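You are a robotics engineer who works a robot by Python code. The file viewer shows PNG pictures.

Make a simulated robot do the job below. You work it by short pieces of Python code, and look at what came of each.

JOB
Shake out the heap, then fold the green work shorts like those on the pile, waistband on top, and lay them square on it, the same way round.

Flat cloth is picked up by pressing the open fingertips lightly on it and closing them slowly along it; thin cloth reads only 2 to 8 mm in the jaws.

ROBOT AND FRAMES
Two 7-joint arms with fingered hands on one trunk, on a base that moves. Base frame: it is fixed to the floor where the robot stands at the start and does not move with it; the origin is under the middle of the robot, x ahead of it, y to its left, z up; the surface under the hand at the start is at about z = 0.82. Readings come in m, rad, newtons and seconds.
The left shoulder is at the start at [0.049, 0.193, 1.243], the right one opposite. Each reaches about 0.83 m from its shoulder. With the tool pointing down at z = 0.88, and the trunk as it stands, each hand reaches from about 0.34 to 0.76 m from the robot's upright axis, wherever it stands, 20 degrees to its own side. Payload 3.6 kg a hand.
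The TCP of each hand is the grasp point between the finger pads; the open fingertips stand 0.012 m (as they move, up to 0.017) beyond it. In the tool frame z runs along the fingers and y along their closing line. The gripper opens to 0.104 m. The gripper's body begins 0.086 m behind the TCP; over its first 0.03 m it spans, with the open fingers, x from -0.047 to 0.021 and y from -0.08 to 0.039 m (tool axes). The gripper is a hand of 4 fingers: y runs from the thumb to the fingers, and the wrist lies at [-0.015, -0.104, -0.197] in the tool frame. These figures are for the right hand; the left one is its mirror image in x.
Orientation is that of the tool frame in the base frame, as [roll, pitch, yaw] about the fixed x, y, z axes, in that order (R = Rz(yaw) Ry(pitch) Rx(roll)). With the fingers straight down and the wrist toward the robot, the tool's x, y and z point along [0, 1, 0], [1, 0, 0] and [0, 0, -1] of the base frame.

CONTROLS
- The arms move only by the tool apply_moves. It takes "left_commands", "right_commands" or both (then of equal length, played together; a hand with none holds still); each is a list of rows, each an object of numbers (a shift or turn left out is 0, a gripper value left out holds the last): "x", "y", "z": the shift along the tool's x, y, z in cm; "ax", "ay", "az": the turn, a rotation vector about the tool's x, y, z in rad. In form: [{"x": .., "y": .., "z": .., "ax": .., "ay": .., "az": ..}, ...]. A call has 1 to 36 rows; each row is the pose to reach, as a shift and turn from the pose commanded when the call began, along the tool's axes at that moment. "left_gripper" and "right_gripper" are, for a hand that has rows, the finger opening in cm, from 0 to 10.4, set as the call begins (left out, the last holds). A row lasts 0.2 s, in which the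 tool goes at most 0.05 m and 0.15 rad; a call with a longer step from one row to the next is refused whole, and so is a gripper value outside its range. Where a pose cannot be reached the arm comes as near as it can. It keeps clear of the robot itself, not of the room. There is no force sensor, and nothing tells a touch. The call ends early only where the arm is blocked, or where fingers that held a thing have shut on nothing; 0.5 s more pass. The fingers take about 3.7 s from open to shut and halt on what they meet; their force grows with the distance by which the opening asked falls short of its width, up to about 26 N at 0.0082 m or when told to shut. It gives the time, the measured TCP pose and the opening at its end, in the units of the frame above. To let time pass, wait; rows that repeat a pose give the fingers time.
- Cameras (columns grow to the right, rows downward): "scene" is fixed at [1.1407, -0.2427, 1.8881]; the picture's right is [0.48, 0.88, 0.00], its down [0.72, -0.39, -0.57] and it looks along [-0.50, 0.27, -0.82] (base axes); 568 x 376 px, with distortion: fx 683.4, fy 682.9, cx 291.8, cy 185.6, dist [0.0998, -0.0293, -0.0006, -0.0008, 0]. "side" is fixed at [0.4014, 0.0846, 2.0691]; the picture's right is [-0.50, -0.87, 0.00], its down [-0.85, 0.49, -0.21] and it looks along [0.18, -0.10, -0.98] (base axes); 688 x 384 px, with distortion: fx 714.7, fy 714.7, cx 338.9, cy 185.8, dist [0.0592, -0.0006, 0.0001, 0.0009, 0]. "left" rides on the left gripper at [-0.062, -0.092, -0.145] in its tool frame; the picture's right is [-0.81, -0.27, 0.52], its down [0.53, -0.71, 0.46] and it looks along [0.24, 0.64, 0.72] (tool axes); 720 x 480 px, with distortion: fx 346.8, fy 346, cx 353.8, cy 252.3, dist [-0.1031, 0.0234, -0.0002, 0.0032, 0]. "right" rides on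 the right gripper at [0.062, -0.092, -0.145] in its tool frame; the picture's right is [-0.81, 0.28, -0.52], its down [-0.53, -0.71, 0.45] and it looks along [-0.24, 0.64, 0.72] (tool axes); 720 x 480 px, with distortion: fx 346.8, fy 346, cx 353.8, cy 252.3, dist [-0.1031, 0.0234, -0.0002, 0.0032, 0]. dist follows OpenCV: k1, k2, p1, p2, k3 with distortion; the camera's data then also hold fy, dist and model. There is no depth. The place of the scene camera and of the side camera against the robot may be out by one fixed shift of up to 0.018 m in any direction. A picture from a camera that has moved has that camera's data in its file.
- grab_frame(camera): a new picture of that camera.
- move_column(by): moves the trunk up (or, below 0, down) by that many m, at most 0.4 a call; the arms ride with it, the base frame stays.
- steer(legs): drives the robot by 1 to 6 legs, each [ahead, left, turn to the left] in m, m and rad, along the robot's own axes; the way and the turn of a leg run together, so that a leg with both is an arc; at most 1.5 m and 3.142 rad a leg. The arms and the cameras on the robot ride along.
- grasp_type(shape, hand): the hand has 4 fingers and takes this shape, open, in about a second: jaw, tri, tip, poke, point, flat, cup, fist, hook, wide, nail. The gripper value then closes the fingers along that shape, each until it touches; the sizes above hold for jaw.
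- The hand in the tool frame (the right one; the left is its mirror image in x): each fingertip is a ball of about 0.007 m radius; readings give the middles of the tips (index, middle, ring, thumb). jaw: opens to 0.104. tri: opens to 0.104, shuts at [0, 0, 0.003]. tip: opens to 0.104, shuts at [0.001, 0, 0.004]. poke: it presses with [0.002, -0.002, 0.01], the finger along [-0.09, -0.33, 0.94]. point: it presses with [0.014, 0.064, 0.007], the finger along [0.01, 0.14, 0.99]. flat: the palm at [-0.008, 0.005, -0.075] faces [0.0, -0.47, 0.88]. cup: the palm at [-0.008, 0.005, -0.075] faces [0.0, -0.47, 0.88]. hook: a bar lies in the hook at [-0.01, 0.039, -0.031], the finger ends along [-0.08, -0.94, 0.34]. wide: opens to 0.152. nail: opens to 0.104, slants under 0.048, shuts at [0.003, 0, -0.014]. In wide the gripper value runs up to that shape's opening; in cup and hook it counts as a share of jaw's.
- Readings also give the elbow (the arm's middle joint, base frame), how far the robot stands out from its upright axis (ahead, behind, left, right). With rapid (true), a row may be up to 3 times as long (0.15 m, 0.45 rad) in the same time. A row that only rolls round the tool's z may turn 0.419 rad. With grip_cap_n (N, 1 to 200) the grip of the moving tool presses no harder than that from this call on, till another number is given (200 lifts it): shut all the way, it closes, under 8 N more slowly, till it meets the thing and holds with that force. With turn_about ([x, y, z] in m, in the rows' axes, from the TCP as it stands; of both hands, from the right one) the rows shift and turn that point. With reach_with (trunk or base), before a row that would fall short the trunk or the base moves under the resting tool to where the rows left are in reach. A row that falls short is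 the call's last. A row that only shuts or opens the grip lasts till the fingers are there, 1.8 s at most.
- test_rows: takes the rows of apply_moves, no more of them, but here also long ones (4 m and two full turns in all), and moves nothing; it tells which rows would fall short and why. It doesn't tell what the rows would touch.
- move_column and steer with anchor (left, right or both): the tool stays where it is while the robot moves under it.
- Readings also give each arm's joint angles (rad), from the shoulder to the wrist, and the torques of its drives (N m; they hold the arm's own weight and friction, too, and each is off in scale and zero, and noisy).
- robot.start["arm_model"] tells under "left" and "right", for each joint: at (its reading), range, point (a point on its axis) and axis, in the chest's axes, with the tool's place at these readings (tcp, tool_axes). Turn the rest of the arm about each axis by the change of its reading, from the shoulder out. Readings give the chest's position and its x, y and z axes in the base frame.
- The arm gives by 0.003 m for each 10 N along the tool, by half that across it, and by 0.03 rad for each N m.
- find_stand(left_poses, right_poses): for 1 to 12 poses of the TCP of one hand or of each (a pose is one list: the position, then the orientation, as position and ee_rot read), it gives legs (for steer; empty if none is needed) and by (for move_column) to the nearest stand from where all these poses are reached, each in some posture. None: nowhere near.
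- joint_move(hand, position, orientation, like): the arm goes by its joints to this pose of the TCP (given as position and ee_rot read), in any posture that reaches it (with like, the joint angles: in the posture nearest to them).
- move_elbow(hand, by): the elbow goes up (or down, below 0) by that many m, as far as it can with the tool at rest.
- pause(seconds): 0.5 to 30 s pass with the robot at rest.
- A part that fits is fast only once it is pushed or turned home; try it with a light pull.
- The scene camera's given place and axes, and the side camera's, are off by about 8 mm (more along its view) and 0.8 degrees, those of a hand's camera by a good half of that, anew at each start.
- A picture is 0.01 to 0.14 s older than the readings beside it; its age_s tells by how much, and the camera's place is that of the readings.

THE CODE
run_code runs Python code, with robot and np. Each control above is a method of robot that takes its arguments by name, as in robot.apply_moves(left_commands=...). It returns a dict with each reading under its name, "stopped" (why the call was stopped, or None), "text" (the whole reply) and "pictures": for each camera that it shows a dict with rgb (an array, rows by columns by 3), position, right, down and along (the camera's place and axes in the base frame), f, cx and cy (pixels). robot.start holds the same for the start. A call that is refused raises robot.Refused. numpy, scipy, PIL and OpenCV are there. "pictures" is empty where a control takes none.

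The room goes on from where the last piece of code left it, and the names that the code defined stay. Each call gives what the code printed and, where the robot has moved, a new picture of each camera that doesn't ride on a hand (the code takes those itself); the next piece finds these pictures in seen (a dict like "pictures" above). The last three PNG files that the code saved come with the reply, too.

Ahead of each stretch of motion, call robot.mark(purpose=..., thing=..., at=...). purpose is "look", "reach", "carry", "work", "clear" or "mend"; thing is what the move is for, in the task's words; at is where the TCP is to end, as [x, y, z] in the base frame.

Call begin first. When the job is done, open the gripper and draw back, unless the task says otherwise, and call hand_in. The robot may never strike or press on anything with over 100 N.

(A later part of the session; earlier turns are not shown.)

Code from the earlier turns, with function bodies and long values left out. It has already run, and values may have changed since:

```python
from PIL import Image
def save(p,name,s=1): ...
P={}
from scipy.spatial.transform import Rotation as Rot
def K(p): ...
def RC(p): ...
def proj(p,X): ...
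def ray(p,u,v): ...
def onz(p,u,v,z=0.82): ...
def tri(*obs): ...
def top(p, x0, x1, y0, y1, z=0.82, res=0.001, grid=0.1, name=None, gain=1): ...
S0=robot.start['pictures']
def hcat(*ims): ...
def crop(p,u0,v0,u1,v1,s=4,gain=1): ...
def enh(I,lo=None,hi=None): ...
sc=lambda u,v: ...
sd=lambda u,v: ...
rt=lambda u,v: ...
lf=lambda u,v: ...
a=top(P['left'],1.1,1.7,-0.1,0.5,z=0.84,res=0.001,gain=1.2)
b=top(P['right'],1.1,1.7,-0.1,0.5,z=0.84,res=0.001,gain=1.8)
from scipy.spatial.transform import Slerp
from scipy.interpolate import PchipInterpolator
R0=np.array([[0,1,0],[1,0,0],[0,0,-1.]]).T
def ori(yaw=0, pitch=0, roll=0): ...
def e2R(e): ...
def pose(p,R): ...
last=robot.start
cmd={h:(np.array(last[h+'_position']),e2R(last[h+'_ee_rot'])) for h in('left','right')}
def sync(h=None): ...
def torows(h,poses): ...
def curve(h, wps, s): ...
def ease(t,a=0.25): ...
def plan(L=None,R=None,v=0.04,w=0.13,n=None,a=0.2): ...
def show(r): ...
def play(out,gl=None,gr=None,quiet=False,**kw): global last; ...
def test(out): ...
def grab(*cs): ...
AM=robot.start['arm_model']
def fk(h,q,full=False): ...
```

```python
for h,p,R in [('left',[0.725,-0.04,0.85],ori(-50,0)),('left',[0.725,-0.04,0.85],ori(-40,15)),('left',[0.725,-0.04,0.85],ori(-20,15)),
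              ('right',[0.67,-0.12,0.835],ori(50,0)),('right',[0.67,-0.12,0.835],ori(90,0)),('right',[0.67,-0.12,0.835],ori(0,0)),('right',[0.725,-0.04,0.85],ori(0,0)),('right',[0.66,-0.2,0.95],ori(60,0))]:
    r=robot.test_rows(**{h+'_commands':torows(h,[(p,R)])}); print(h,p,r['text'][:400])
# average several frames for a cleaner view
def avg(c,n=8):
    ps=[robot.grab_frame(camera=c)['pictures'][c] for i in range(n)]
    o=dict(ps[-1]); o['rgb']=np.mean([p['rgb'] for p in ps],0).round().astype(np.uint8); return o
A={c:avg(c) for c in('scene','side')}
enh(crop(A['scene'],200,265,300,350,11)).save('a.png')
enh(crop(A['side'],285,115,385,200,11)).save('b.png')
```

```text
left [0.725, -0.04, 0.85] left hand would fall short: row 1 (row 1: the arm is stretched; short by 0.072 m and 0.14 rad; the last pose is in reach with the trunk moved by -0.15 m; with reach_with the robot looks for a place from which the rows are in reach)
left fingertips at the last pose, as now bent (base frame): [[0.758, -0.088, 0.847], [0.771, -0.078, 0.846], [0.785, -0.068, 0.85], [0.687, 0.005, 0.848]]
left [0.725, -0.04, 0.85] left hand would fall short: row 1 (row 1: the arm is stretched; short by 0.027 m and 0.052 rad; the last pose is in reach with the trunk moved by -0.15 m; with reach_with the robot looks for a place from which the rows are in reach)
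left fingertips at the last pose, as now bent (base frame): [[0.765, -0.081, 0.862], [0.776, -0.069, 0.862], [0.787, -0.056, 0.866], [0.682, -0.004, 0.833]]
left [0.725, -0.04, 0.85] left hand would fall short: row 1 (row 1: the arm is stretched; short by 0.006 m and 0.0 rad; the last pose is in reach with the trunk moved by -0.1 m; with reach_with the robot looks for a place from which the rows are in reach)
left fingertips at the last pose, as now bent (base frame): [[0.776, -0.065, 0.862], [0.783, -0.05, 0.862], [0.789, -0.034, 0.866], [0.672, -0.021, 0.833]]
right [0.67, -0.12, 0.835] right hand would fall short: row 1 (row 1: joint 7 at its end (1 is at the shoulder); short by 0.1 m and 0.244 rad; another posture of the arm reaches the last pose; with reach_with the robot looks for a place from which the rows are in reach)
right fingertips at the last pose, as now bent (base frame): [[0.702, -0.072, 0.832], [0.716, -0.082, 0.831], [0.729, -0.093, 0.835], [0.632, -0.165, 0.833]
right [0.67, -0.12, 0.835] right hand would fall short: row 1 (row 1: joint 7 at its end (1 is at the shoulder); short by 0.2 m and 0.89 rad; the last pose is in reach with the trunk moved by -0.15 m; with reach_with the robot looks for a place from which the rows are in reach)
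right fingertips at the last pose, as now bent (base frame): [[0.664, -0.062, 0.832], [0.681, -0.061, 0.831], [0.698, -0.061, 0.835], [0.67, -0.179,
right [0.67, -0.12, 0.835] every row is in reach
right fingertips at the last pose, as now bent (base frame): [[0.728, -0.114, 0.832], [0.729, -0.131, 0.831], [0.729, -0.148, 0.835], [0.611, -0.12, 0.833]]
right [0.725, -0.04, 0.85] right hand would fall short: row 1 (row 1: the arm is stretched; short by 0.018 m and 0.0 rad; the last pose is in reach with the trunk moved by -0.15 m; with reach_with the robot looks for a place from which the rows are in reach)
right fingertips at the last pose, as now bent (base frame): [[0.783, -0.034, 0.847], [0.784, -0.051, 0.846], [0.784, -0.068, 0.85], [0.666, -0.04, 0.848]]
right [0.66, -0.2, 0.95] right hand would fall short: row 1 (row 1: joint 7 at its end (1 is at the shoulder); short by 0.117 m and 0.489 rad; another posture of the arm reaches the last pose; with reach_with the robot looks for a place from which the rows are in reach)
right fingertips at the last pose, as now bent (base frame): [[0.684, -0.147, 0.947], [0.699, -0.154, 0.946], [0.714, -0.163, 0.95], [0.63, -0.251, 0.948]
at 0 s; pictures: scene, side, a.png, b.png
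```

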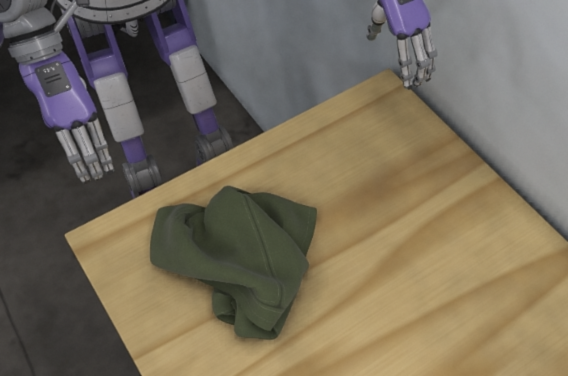

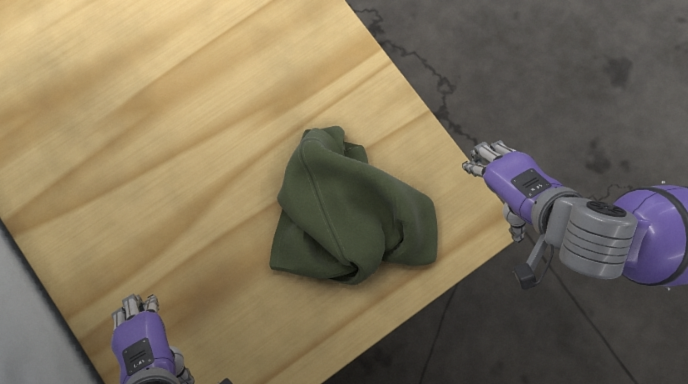

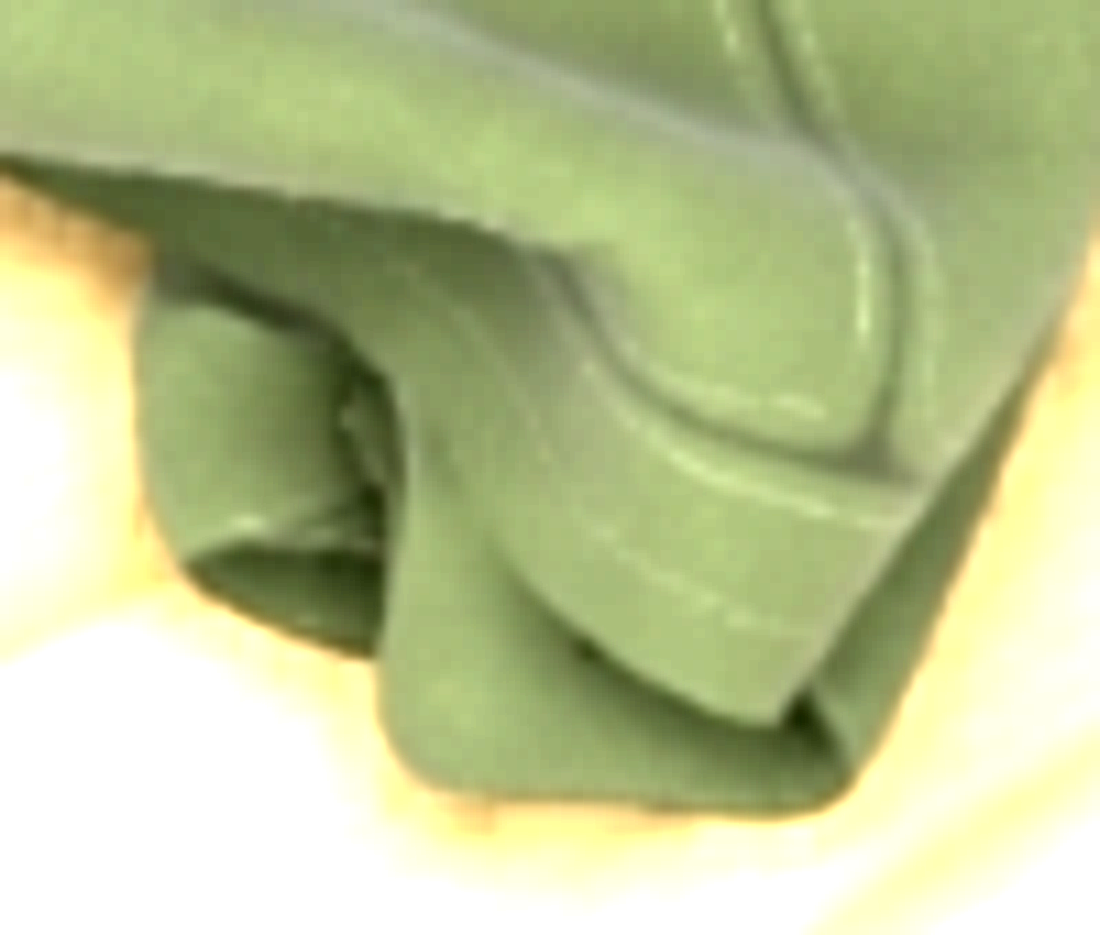

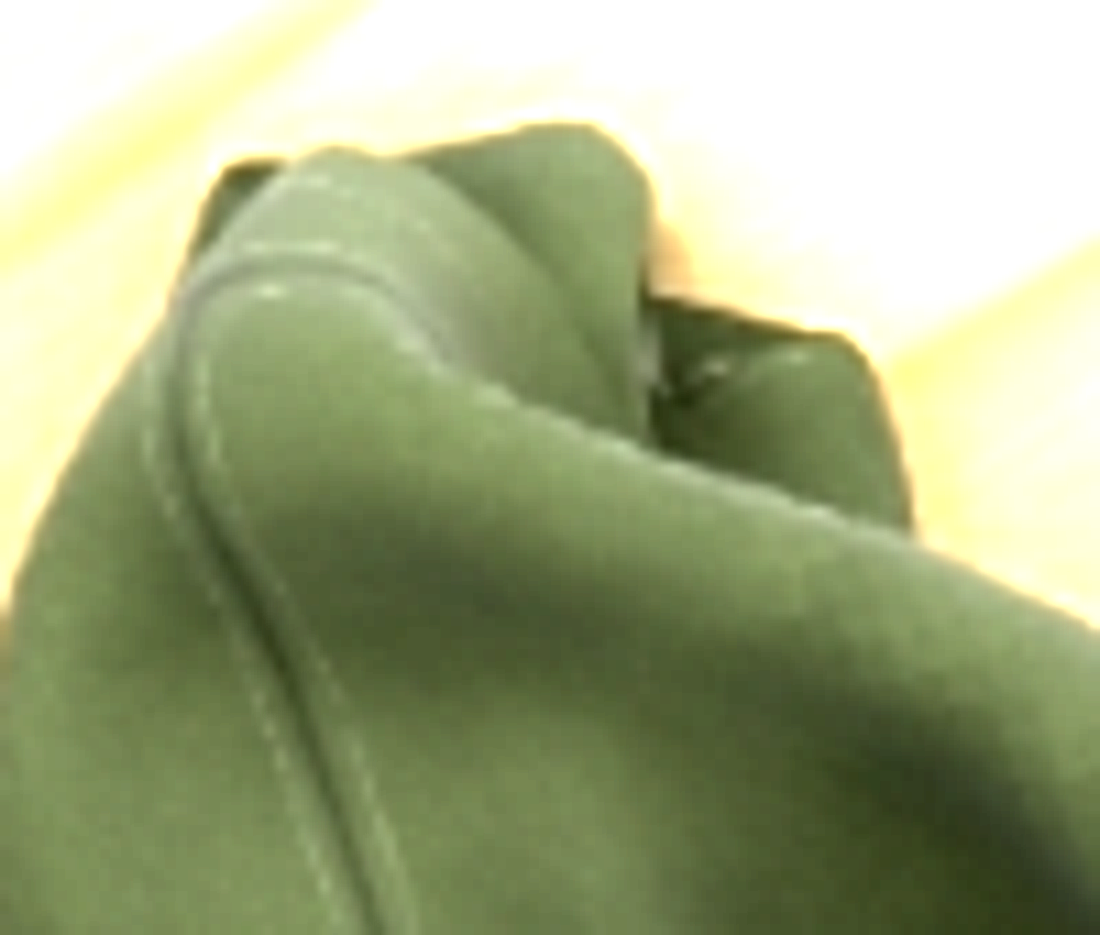

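```python
crop(A['scene'],0,0,280,220,4,1.6).save('a.png')
```

```text
at 0 s; pictures: a.png
```

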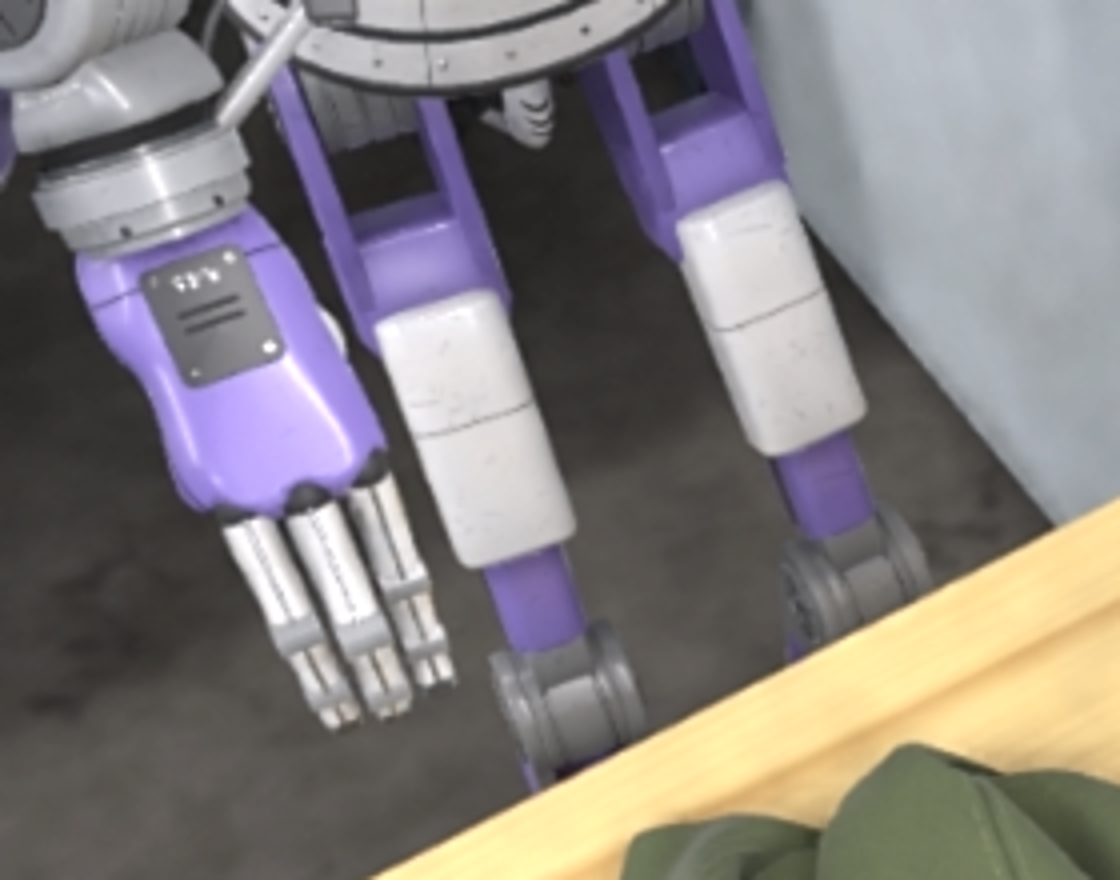

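```python
def mirror(p):
    M=np.diag([1,-1,1.]);o=dict(p)
    for k in('position','right','down','along'): o[k]=M@p[k]
    return o
s=A['scene'];sm=mirror(s)
for a,b in [((440,305),(735,203)),((520,552),(812,438)),((575,700),(868,585))]:
    print(tri((s,b[0]/4,b[1]/4),(sm,a[0]/4,a[1]/4)))
for u,v in [(800,215),(1055,525)]: print('wall/floor',onz(s,u/4,v/4,0))
for x,z,pi,yl in [(0.725,0.85,10,-30),(0.85,0.84,0,0),(0.88,0.84,10,0),(0.88,0.84,25,0)]:
    r=robot.find_stand(left_poses=[pose([x,-0.04 if x<0.8 else 0.2,z],ori(yl,pi))]);print(x,r['text'])
```

```text
(array([0.01 , 0.088, 0.768]), [0.0010194795910686018, 0.0010194795910682436])
(array([0.062, 0.094, 0.613]), [2.109337769247423e-05, 2.1093377692196457e-05])
(array([0.118, 0.097, 0.53 ]), [0.0014466939061561486, 0.0014466939061558793])
wall/floor [-0.719  0.363  0.   ]
wall/floor [-0.261  0.403  0.   ]
0.725 legs: [[0.075, -0.075, 0.0]]
by: -0.1
0.85 legs: [[0.225, 0.0, 0.0]]
by: -0.1
0.88 legs: [[0.225, 0.0, 0.0]]
by: -0.1
0.88 legs: [[0.15, 0.0, 0.0]]
by: -0.2
at 0 s; pictures: scene, side
```

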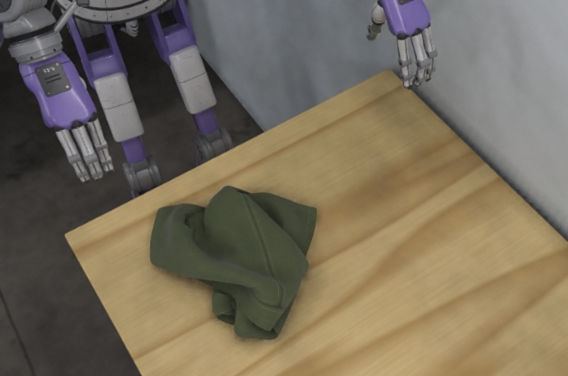

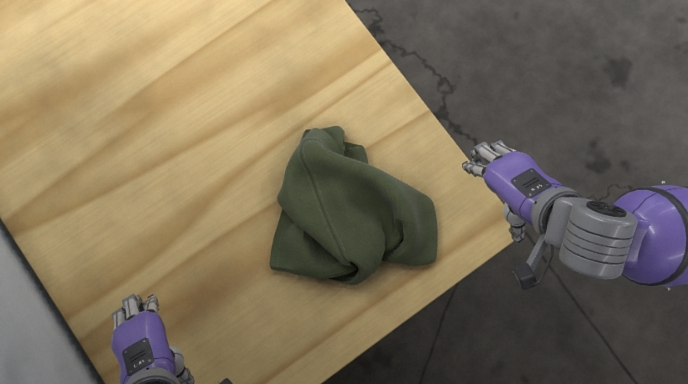

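```python
a=top(A['side'],-1,1.6,-1.4,0.6,z=0.0,res=0.004,grid=0.25,gain=1.5);b=top(A['scene'],-1,1.6,-1.4,0.6,z=0.0,res=0.004,grid=0.25,gain=1.5);c=top(P['right'],-1,1.6,-1.4,0.6,z=0.0,res=0.004,grid=0.25,gain=2)
hcat(a,b,c).save('a.png')
TH=np.radians(5.5); C0=np.array([0.394,-0.299,0]); U=np.array([np.cos(TH),np.sin(TH),0]); V=np.array([-np.sin(TH),np.cos(TH),0])
def W(u,v,z): return C0+u*U+v*V+np.array([0,0,z])
def T(p): p=np.array(p);return np.array([(p-C0)@U,(p-C0)@V,p[2]])
def twist(frm,to):
    th=to[2]-frm[2]; c,s=np.cos(frm[2]),np.sin(frm[2]); d=np.array([[c,s],[-s,c]])@(np.array(to[:2])-np.array(frm[:2]))
    if abs(th)<1e-6: return [float(d[0]),float(d[1]),0.]
    M=np.array([[np.sin(th),-(1-np.cos(th))],[1-np.cos(th),np.sin(th)]])/th
    a=np.linalg.solve(M,d); return [float(a[0]),float(a[1]),float(th)]
print(twist([0,0,0],[0.12,-0.6,0.8]),twist([0.12,-0.6,0.8],[*W(0.36,-0.32,0)[:2],TH+np.pi/2]),W(0.36,-0.32,0))
```

```text
[-0.12646932383812268, -0.6156533808093865, 0.8] [0.24303917326284516, -0.6398545037765692, 0.8667894356545847] [ 0.783 -0.583  0.   ]
at 0 s; pictures: a.png
```

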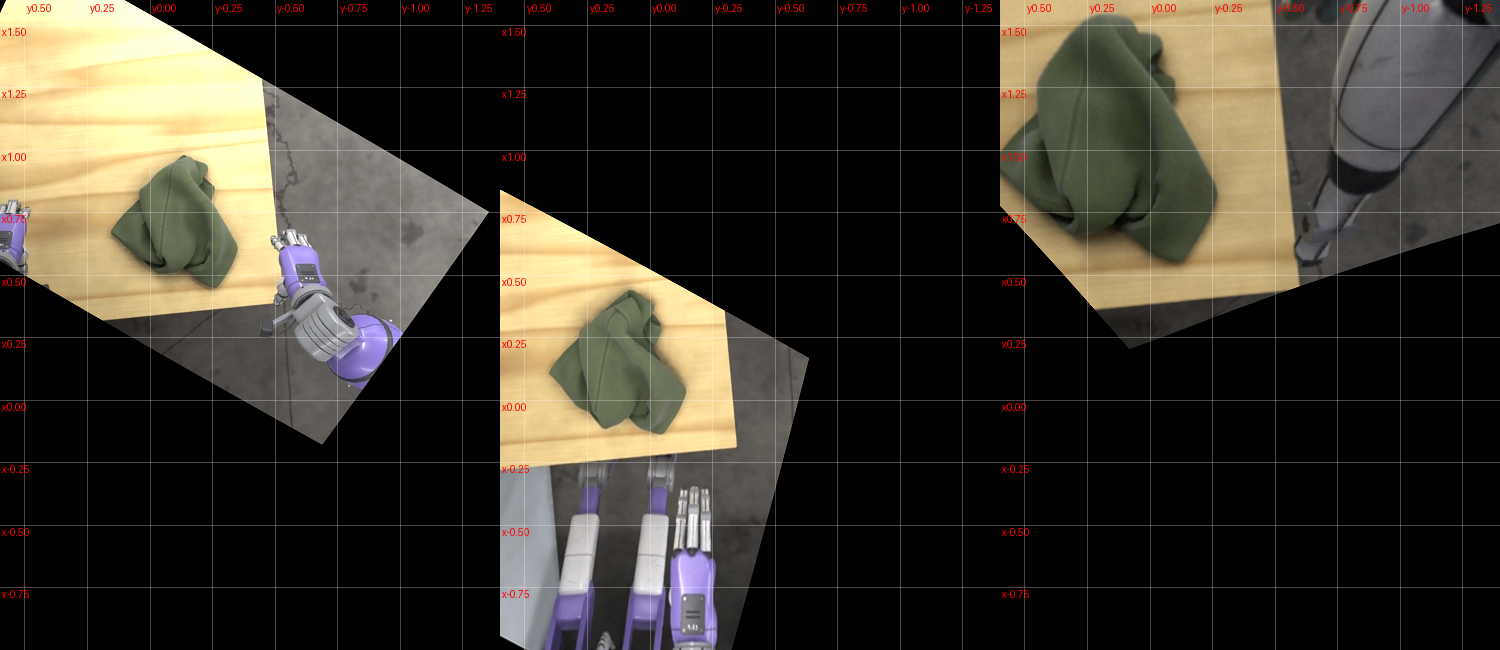

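```python
robot.mark(purpose='reach',thing='heap of green work shorts',at=[0.725,-0.04,0.86])
last=robot.steer(legs=[twist([0,0,0],[0.12,-0.6,0.8])]); sync(); print(last['text'])
P1=grab('left','right')
save(P1['left'],'a.png',1.3); crop(P1['right'],0,0,720,480,2,1.7).save('b.png')
```

```text
clock: 6.0
left_position: [0.2784, -0.0454, 1.0922]
left_ee_rot: [-3.14, 0.0, 2.384]
left_opening: 0.1036
left_shape: jaw
left_fingertips: [[-0.0058, 0.0578, 0.0029], [0.0112, 0.0589, 0.0037], [0.0279, 0.0597, -0.0003], [0.0005, -0.0589, 0.003]]
left_joint angles: [1.066, 0.567, -0.072, 1.998, 0.62, -1.95, 0.304]
left_joint torques: [11.31, 5.05, 4.03, 1.67, -0.07, 0.31, 0.08]
left_elbow: [0.035, -0.184, 1.061]
right_position: [0.5888, -0.4175, 1.1027]
right_ee_rot: [3.142, 0.002, 2.384]
right_opening: 0.1037
right_shape: jaw
right_fingertips: [[0.0055, 0.0579, 0.0029], [-0.0115, 0.059, 0.0041], [-0.0282, 0.0586, 0.0007], [0.0003, -0.0589, 0.0023]]
right_joint angles: [1.389, 0.979, -0.71, 2.269, -2.145, 1.737, -2.175]
right_joint torques: [11.35, 3.05, 5.66, 0.72, -0.64, -0.41, -0.01]
right_elbow: [0.602, -0.749, 1.164]
trunk travel left (down, up): [-0.469, 0.067]
robot x, y, heading: [0.1259, -0.6049, 0.813]
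stands out: [0.59, 0.26, 0.43, 0.52]
chest position: [0.149, -0.5849, 1.2497]
chest axes: [[0.6441, 0.6796, -0.3511], [-0.726, 0.6877, -0.0005], [0.2411, 0.2552, 0.9364]]
at 6 s; pictures: scene, side, a.png, b.png
```

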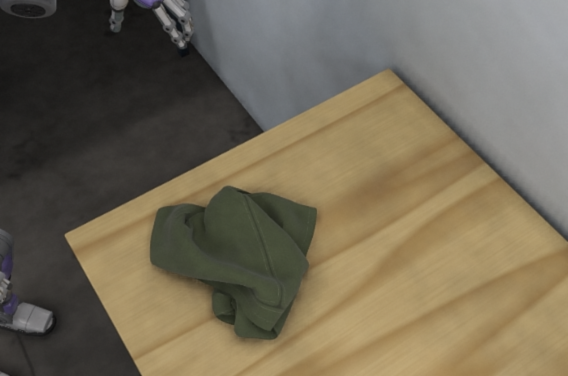

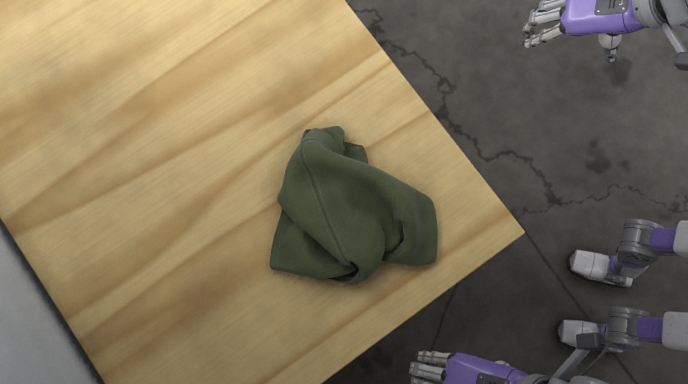

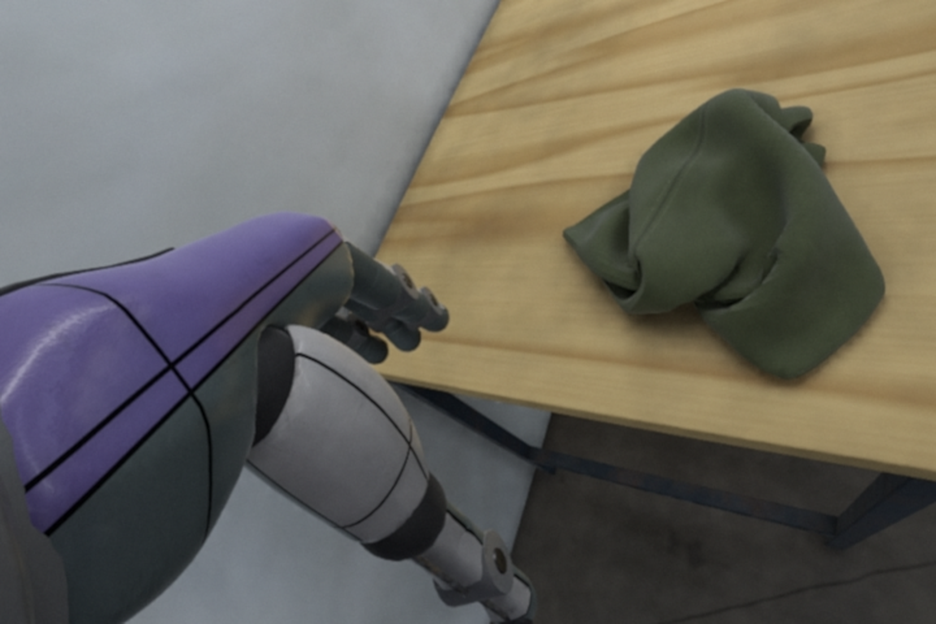

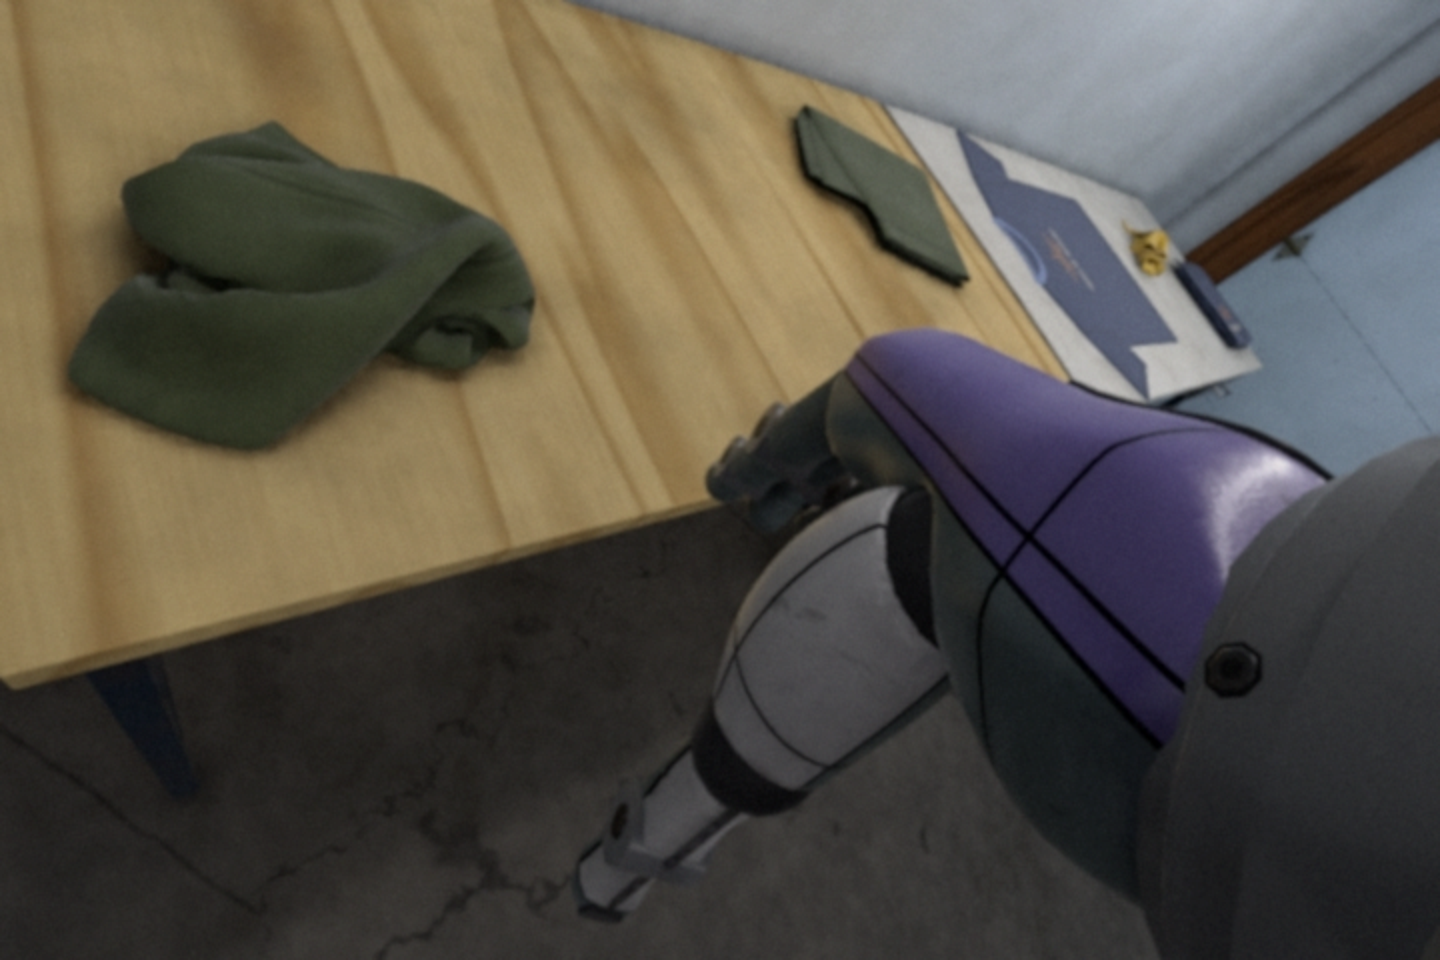

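```python
print('leg foot',T(onz(P1['right'],185/2,798/2,0)))
last=robot.steer(legs=[twist(last['robot x, y, heading'],[*W(0.36,-0.30,0)[:2],TH+np.pi/2])]); sync(); print(last['text'])
P2=grab('left','right')
crop(P2['left'],0,0,720,480,2,1.2).save('a.png'); crop(P2['right'],0,0,720,480,2,1.7).save('b.png')
```

```text
leg foot [0.029 0.026 0.   ]
clock: 11.8
left_position: [0.4469, -0.0891, 1.0923]
left_ee_rot: [-3.14, 0.0, -3.037]
left_opening: 0.1036
left_shape: jaw
left_fingertips: [[-0.0058, 0.0578, 0.0029], [0.0112, 0.0589, 0.0037], [0.0279, 0.0597, -0.0003], [0.0005, -0.0589, 0.003]]
left_joint angles: [1.066, 0.567, -0.072, 1.998, 0.62, -1.95, 0.304]
left_joint torques: [11.61, 4.8, 3.44, 1.57, -0.16, 0.36, 0.09]
left_elbow: [0.393, -0.365, 1.061]
right_position: [0.9313, -0.0952, 1.1023]
right_ee_rot: [-3.142, 0.0, -3.037]
right_opening: 0.1037
right_shape: jaw
right_fingertips: [[0.0055, 0.0579, 0.0029], [-0.0115, 0.059, 0.0041], [-0.0282, 0.0586, 0.0007], [0.0003, -0.0589, 0.0023]]
right_joint angles: [1.389, 0.979, -0.71, 2.267, -2.145, 1.737, -2.175]
right_joint torques: [10.96, 3.39, 5.9, 0.71, -0.53, -0.52, 0.02]
right_elbow: [1.19, -0.301, 1.164]
trunk travel left (down, up): [-0.469, 0.067]
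robot x, y, heading: [0.7762, -0.5676, 1.674]
stands out: [0.59, 0.26, 0.43, 0.52]
chest position: [0.7726, -0.5382, 1.2497]
chest axes: [[-0.0978, 0.9311, -0.3514], [-0.9946, -0.1042, 0.0007], [-0.036, 0.3496, 0.9362]]
cut short: leg 1
at 12 s; pictures: scene, side, a.png, b.png
```

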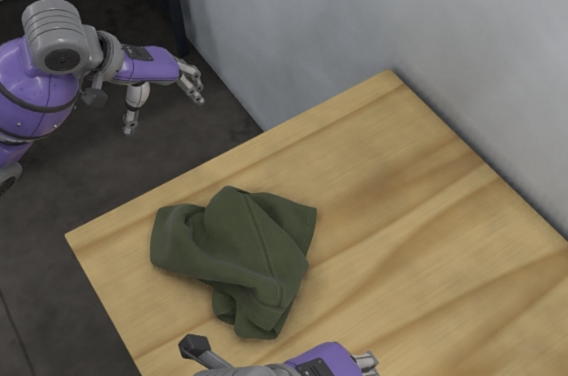

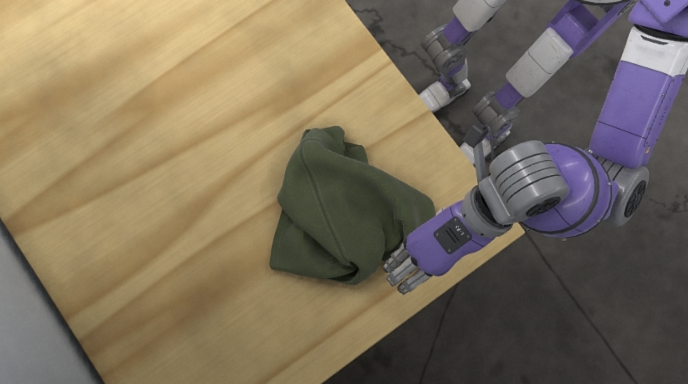

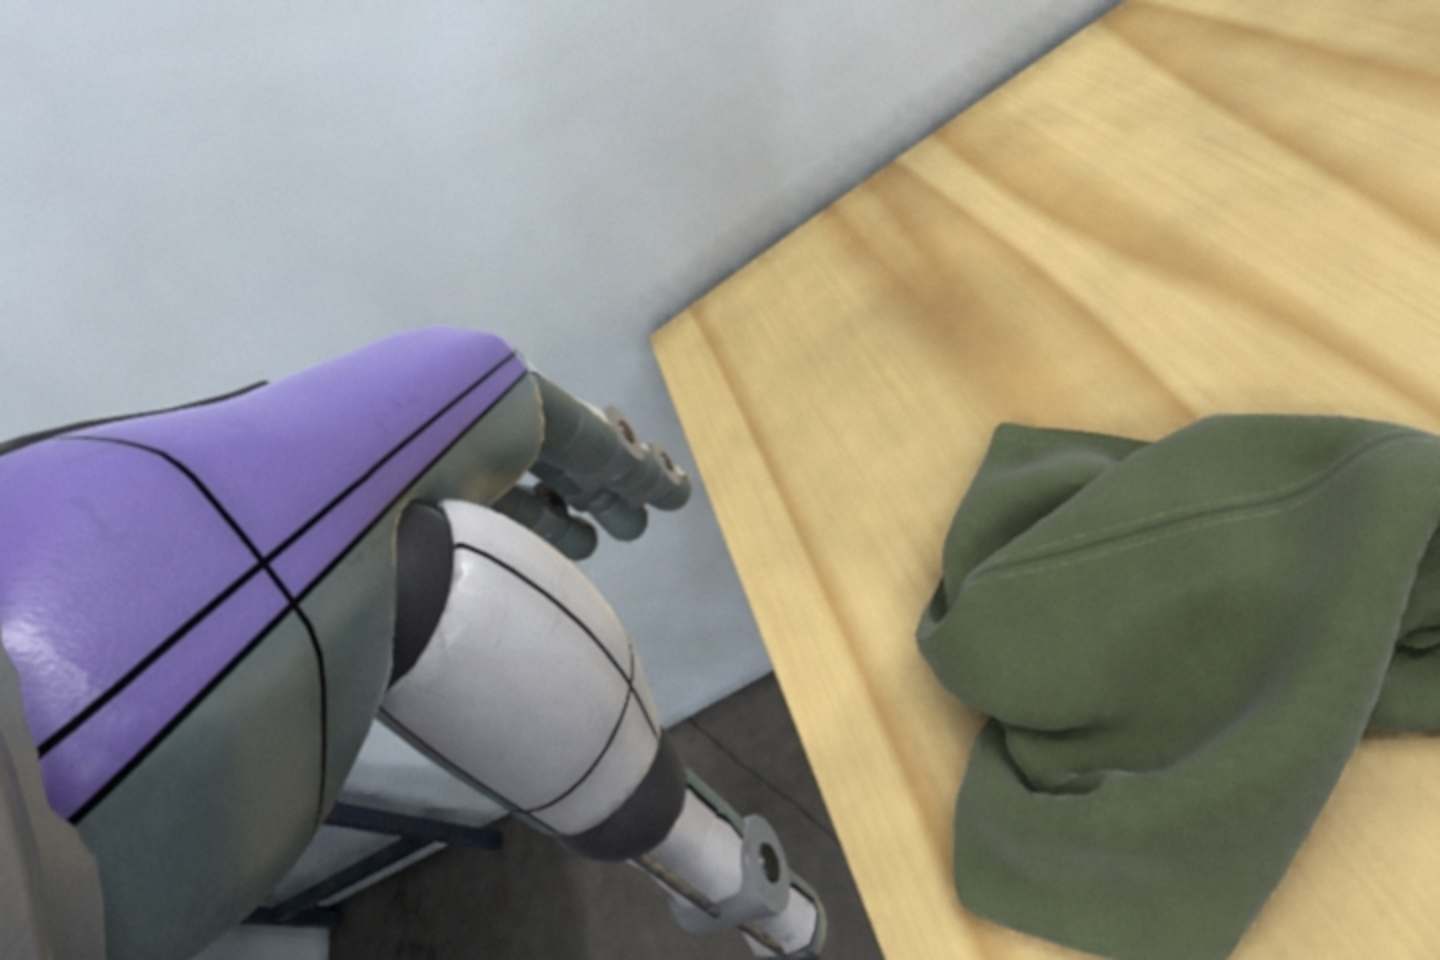

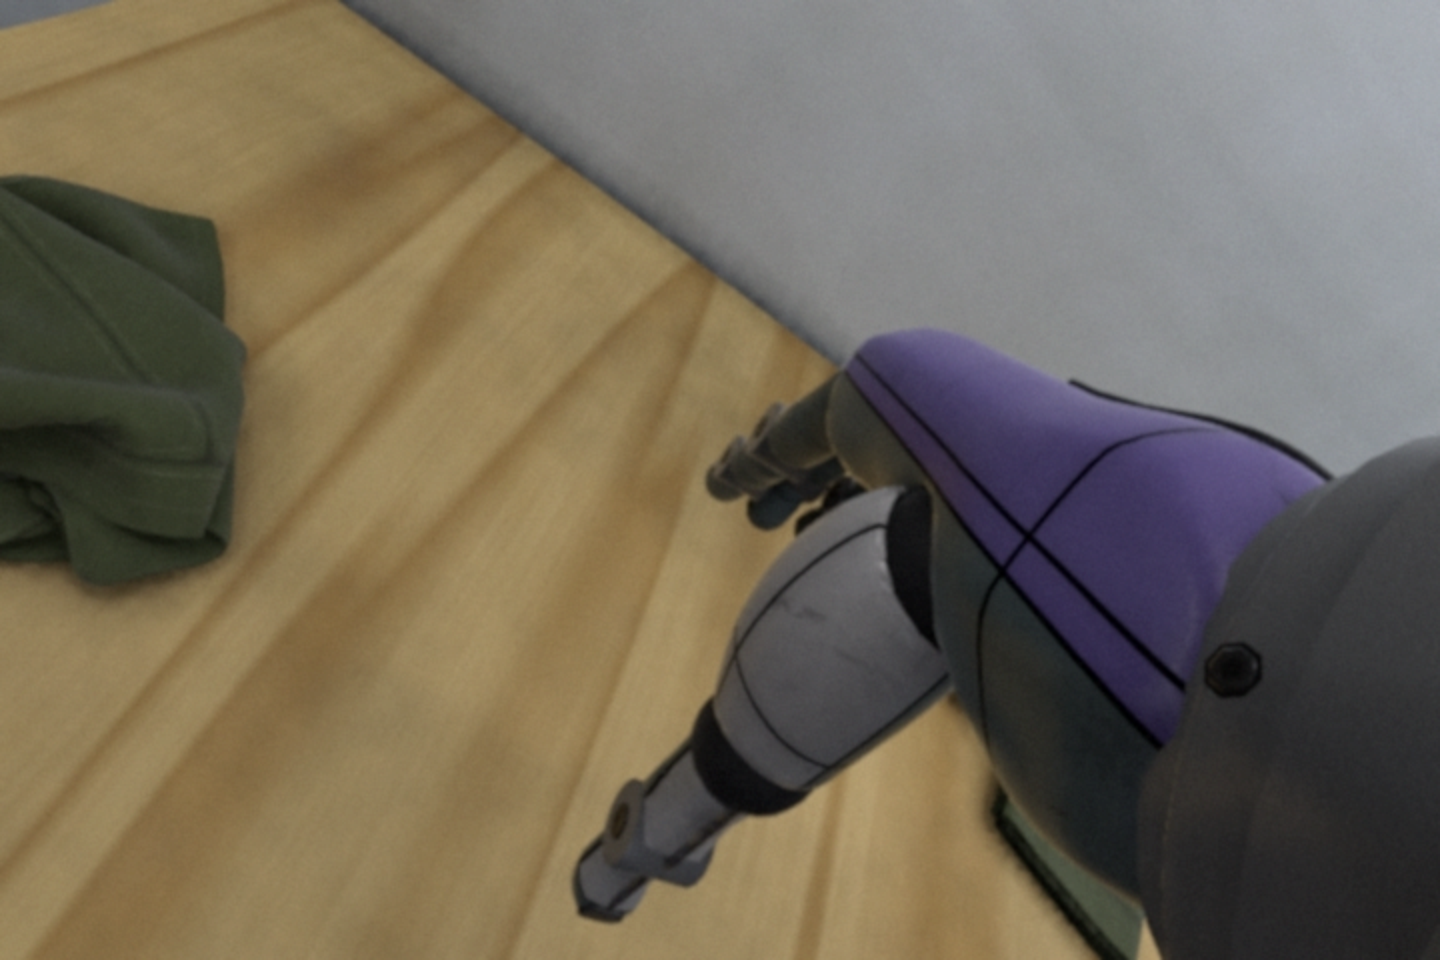

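```python
print(last['stopped'])
HD=95.5
def O(yaw=0,pitch=0,roll=0): return ori(HD+yaw,pitch,roll)
from scipy.optimize import least_squares
def chest(r=None):
    r=r or last
    return np.array(r['chest position']),np.array(r['chest axes']).T
def ik(h,p,R,q0,ch=None,wq=0.01):
    cp,cR=ch or chest(); pt=cR.T@(np.array(p)-cp); Rt=cR.T@R
    lo,hi=np.array(AM[h]['range']).T; q0=np.clip(q0,lo+1e-3,hi-1e-3)
    def f(q):
        pp,RR=fk(h,q); return np.r_[(pp-pt),0.3*Rot.from_matrix(Rt.T@RR).as_rotvec(),wq*0.1*(q-q0)]
    s=least_squares(f,q0,bounds=(lo,hi)); e=f(s.x)
    return s.x,np.linalg.norm(e[:3]),np.linalg.norm(e[3:6])/0.3
hp=W(0.37,0.15,0.97); hR=O(25,0)
qn=ik('right',hp,hR,np.array([0.9,0.5,-0.1,1.7,0.6,-1.7,0.3]));print(qn)
print(ik('right',hp,hR,np.array(last['right_joint angles'])))
test(plan(R=[(hp,hR)]))
```

```text
None
(array([ 0.862,  0.226, -0.592,  2.118,  0.34 , -1.745,  0.364]), np.float64(2.7057740113102058e-06), np.float64(9.375506519240665e-06))
(array([ 1.263,  0.566, -1.081,  2.117, -2.512,  1.491, -2.304]), np.float64(2.8922267760791474e-06), np.float64(5.288141939811641e-06))
every row is in reach
right fingertips at the last pose, as now bent (base frame): [[0.713, -0.068, 0.967], [0.727, -0.058, 0.966], [0.741, -0.05, 0.97], [0.777, -0.166, 0.968]]
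at 12 s; pictures: scene, side
```

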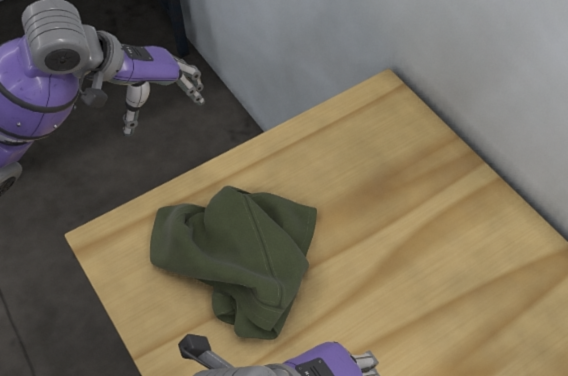

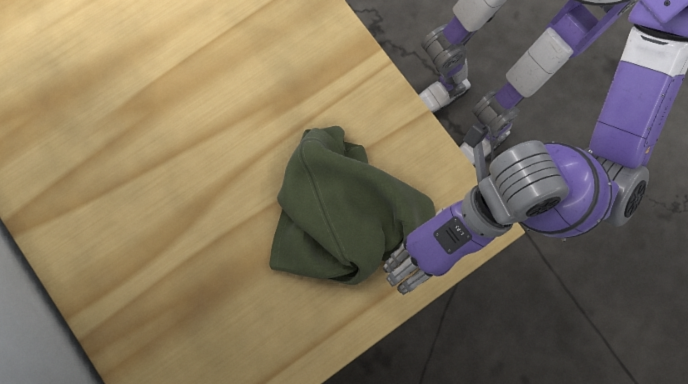

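```python
def tw(**kw):
    r=robot.test_rows(**{h+'_commands':torows(h,ps) for h,ps in kw.items()}); print(r['text'].split('\n')[0][:420]); return r
g=(W(0.354,0.226,0.85),O(30,0))
tw(right=[(hp,hR),g,(W(0.40,0.25,1.1),O(25,20)),(W(0.42,0.22,1.4),O(20,60))])
tw(right=[(hp,hR),g,(W(0.40,0.25,1.1),O(25,20)),(W(0.42,0.22,1.5),O(20,70)),(W(0.55,0.15,1.4),O(0,60)),(W(0.55,0.1,1.1),O(0,30)),(W(0.55,0.4,0.86),O(0,10))])
tw(right=[(hp,hR),(W(0.3,0.15,0.835),O(60,0))])
tw(right=[(hp,hR),(W(0.3,0.15,0.835),O(90,0))])
tw(right=[(hp,hR),(W(0.3,0.15,0.835),O(-30,0))])
tw(right=[(W(0.5,0.2,1.15),O(45,70))])
tw(right=[(W(0.5,0.2,1.15),O(30,60,45))])
```

```text
every row is in reach
right hand would fall short: row 6, 7 (row 6: joint 4 at its end (1 is at the shoulder); short by 0.295 m and 0.506 rad; another posture of the arm reaches the last pose; with reach_with the robot looks for a place from which the rows are in reach)
every row is in reach
every row is in reach
every row is in reach
every row is in reach
every row is in reach
at 12 s; pictures: scene, side
```

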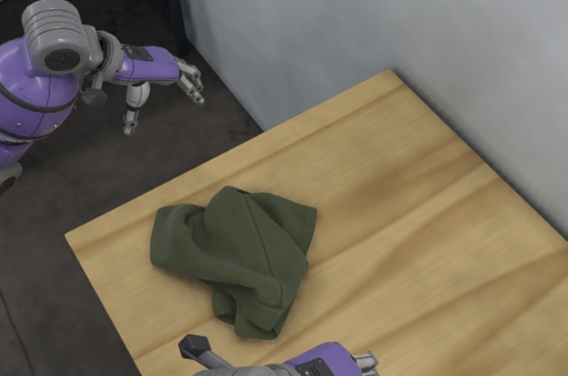

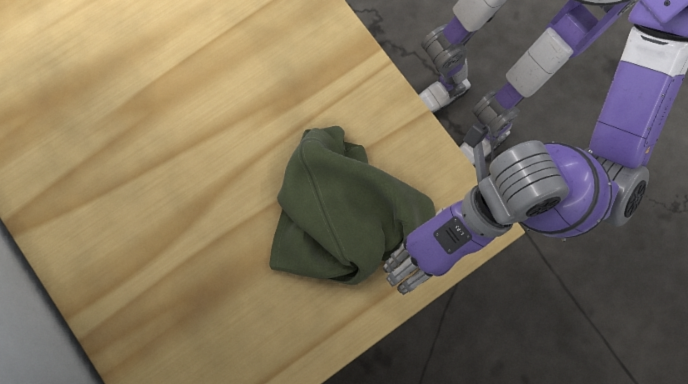

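```python
robot.mark(purpose='reach',thing='waistband of the green work shorts',at=list(map(float,W(0.354,0.226,0.85))))
play(plan(R=[(hp,hR)]),gr=7.5)
P3={'right':avg('right',4)}
crop(P3['right'],0,0,720,480,2,1.9).save('a.png')
enh(crop(P3['right'],100,150,420,420,4)).save('b.png')
```

```text
t=13.8 stopped: None
  left [ 0.446 -0.089  1.092] err [-0.8 -0.4 -0.1] rot err 0.000 open 0.1036 q [ 1.06  0.57 -0.07  2.    0.62 -1.95  0.3 ]
  right [ 0.747 -0.115  0.97 ] err [-0.8 -0.6  0.3] rot err 0.003 open 0.0749 q [ 1.26  0.56 -1.08  2.12 -2.52  1.49 -2.31]
at 14 s; pictures: scene, side, a.png, b.png
```

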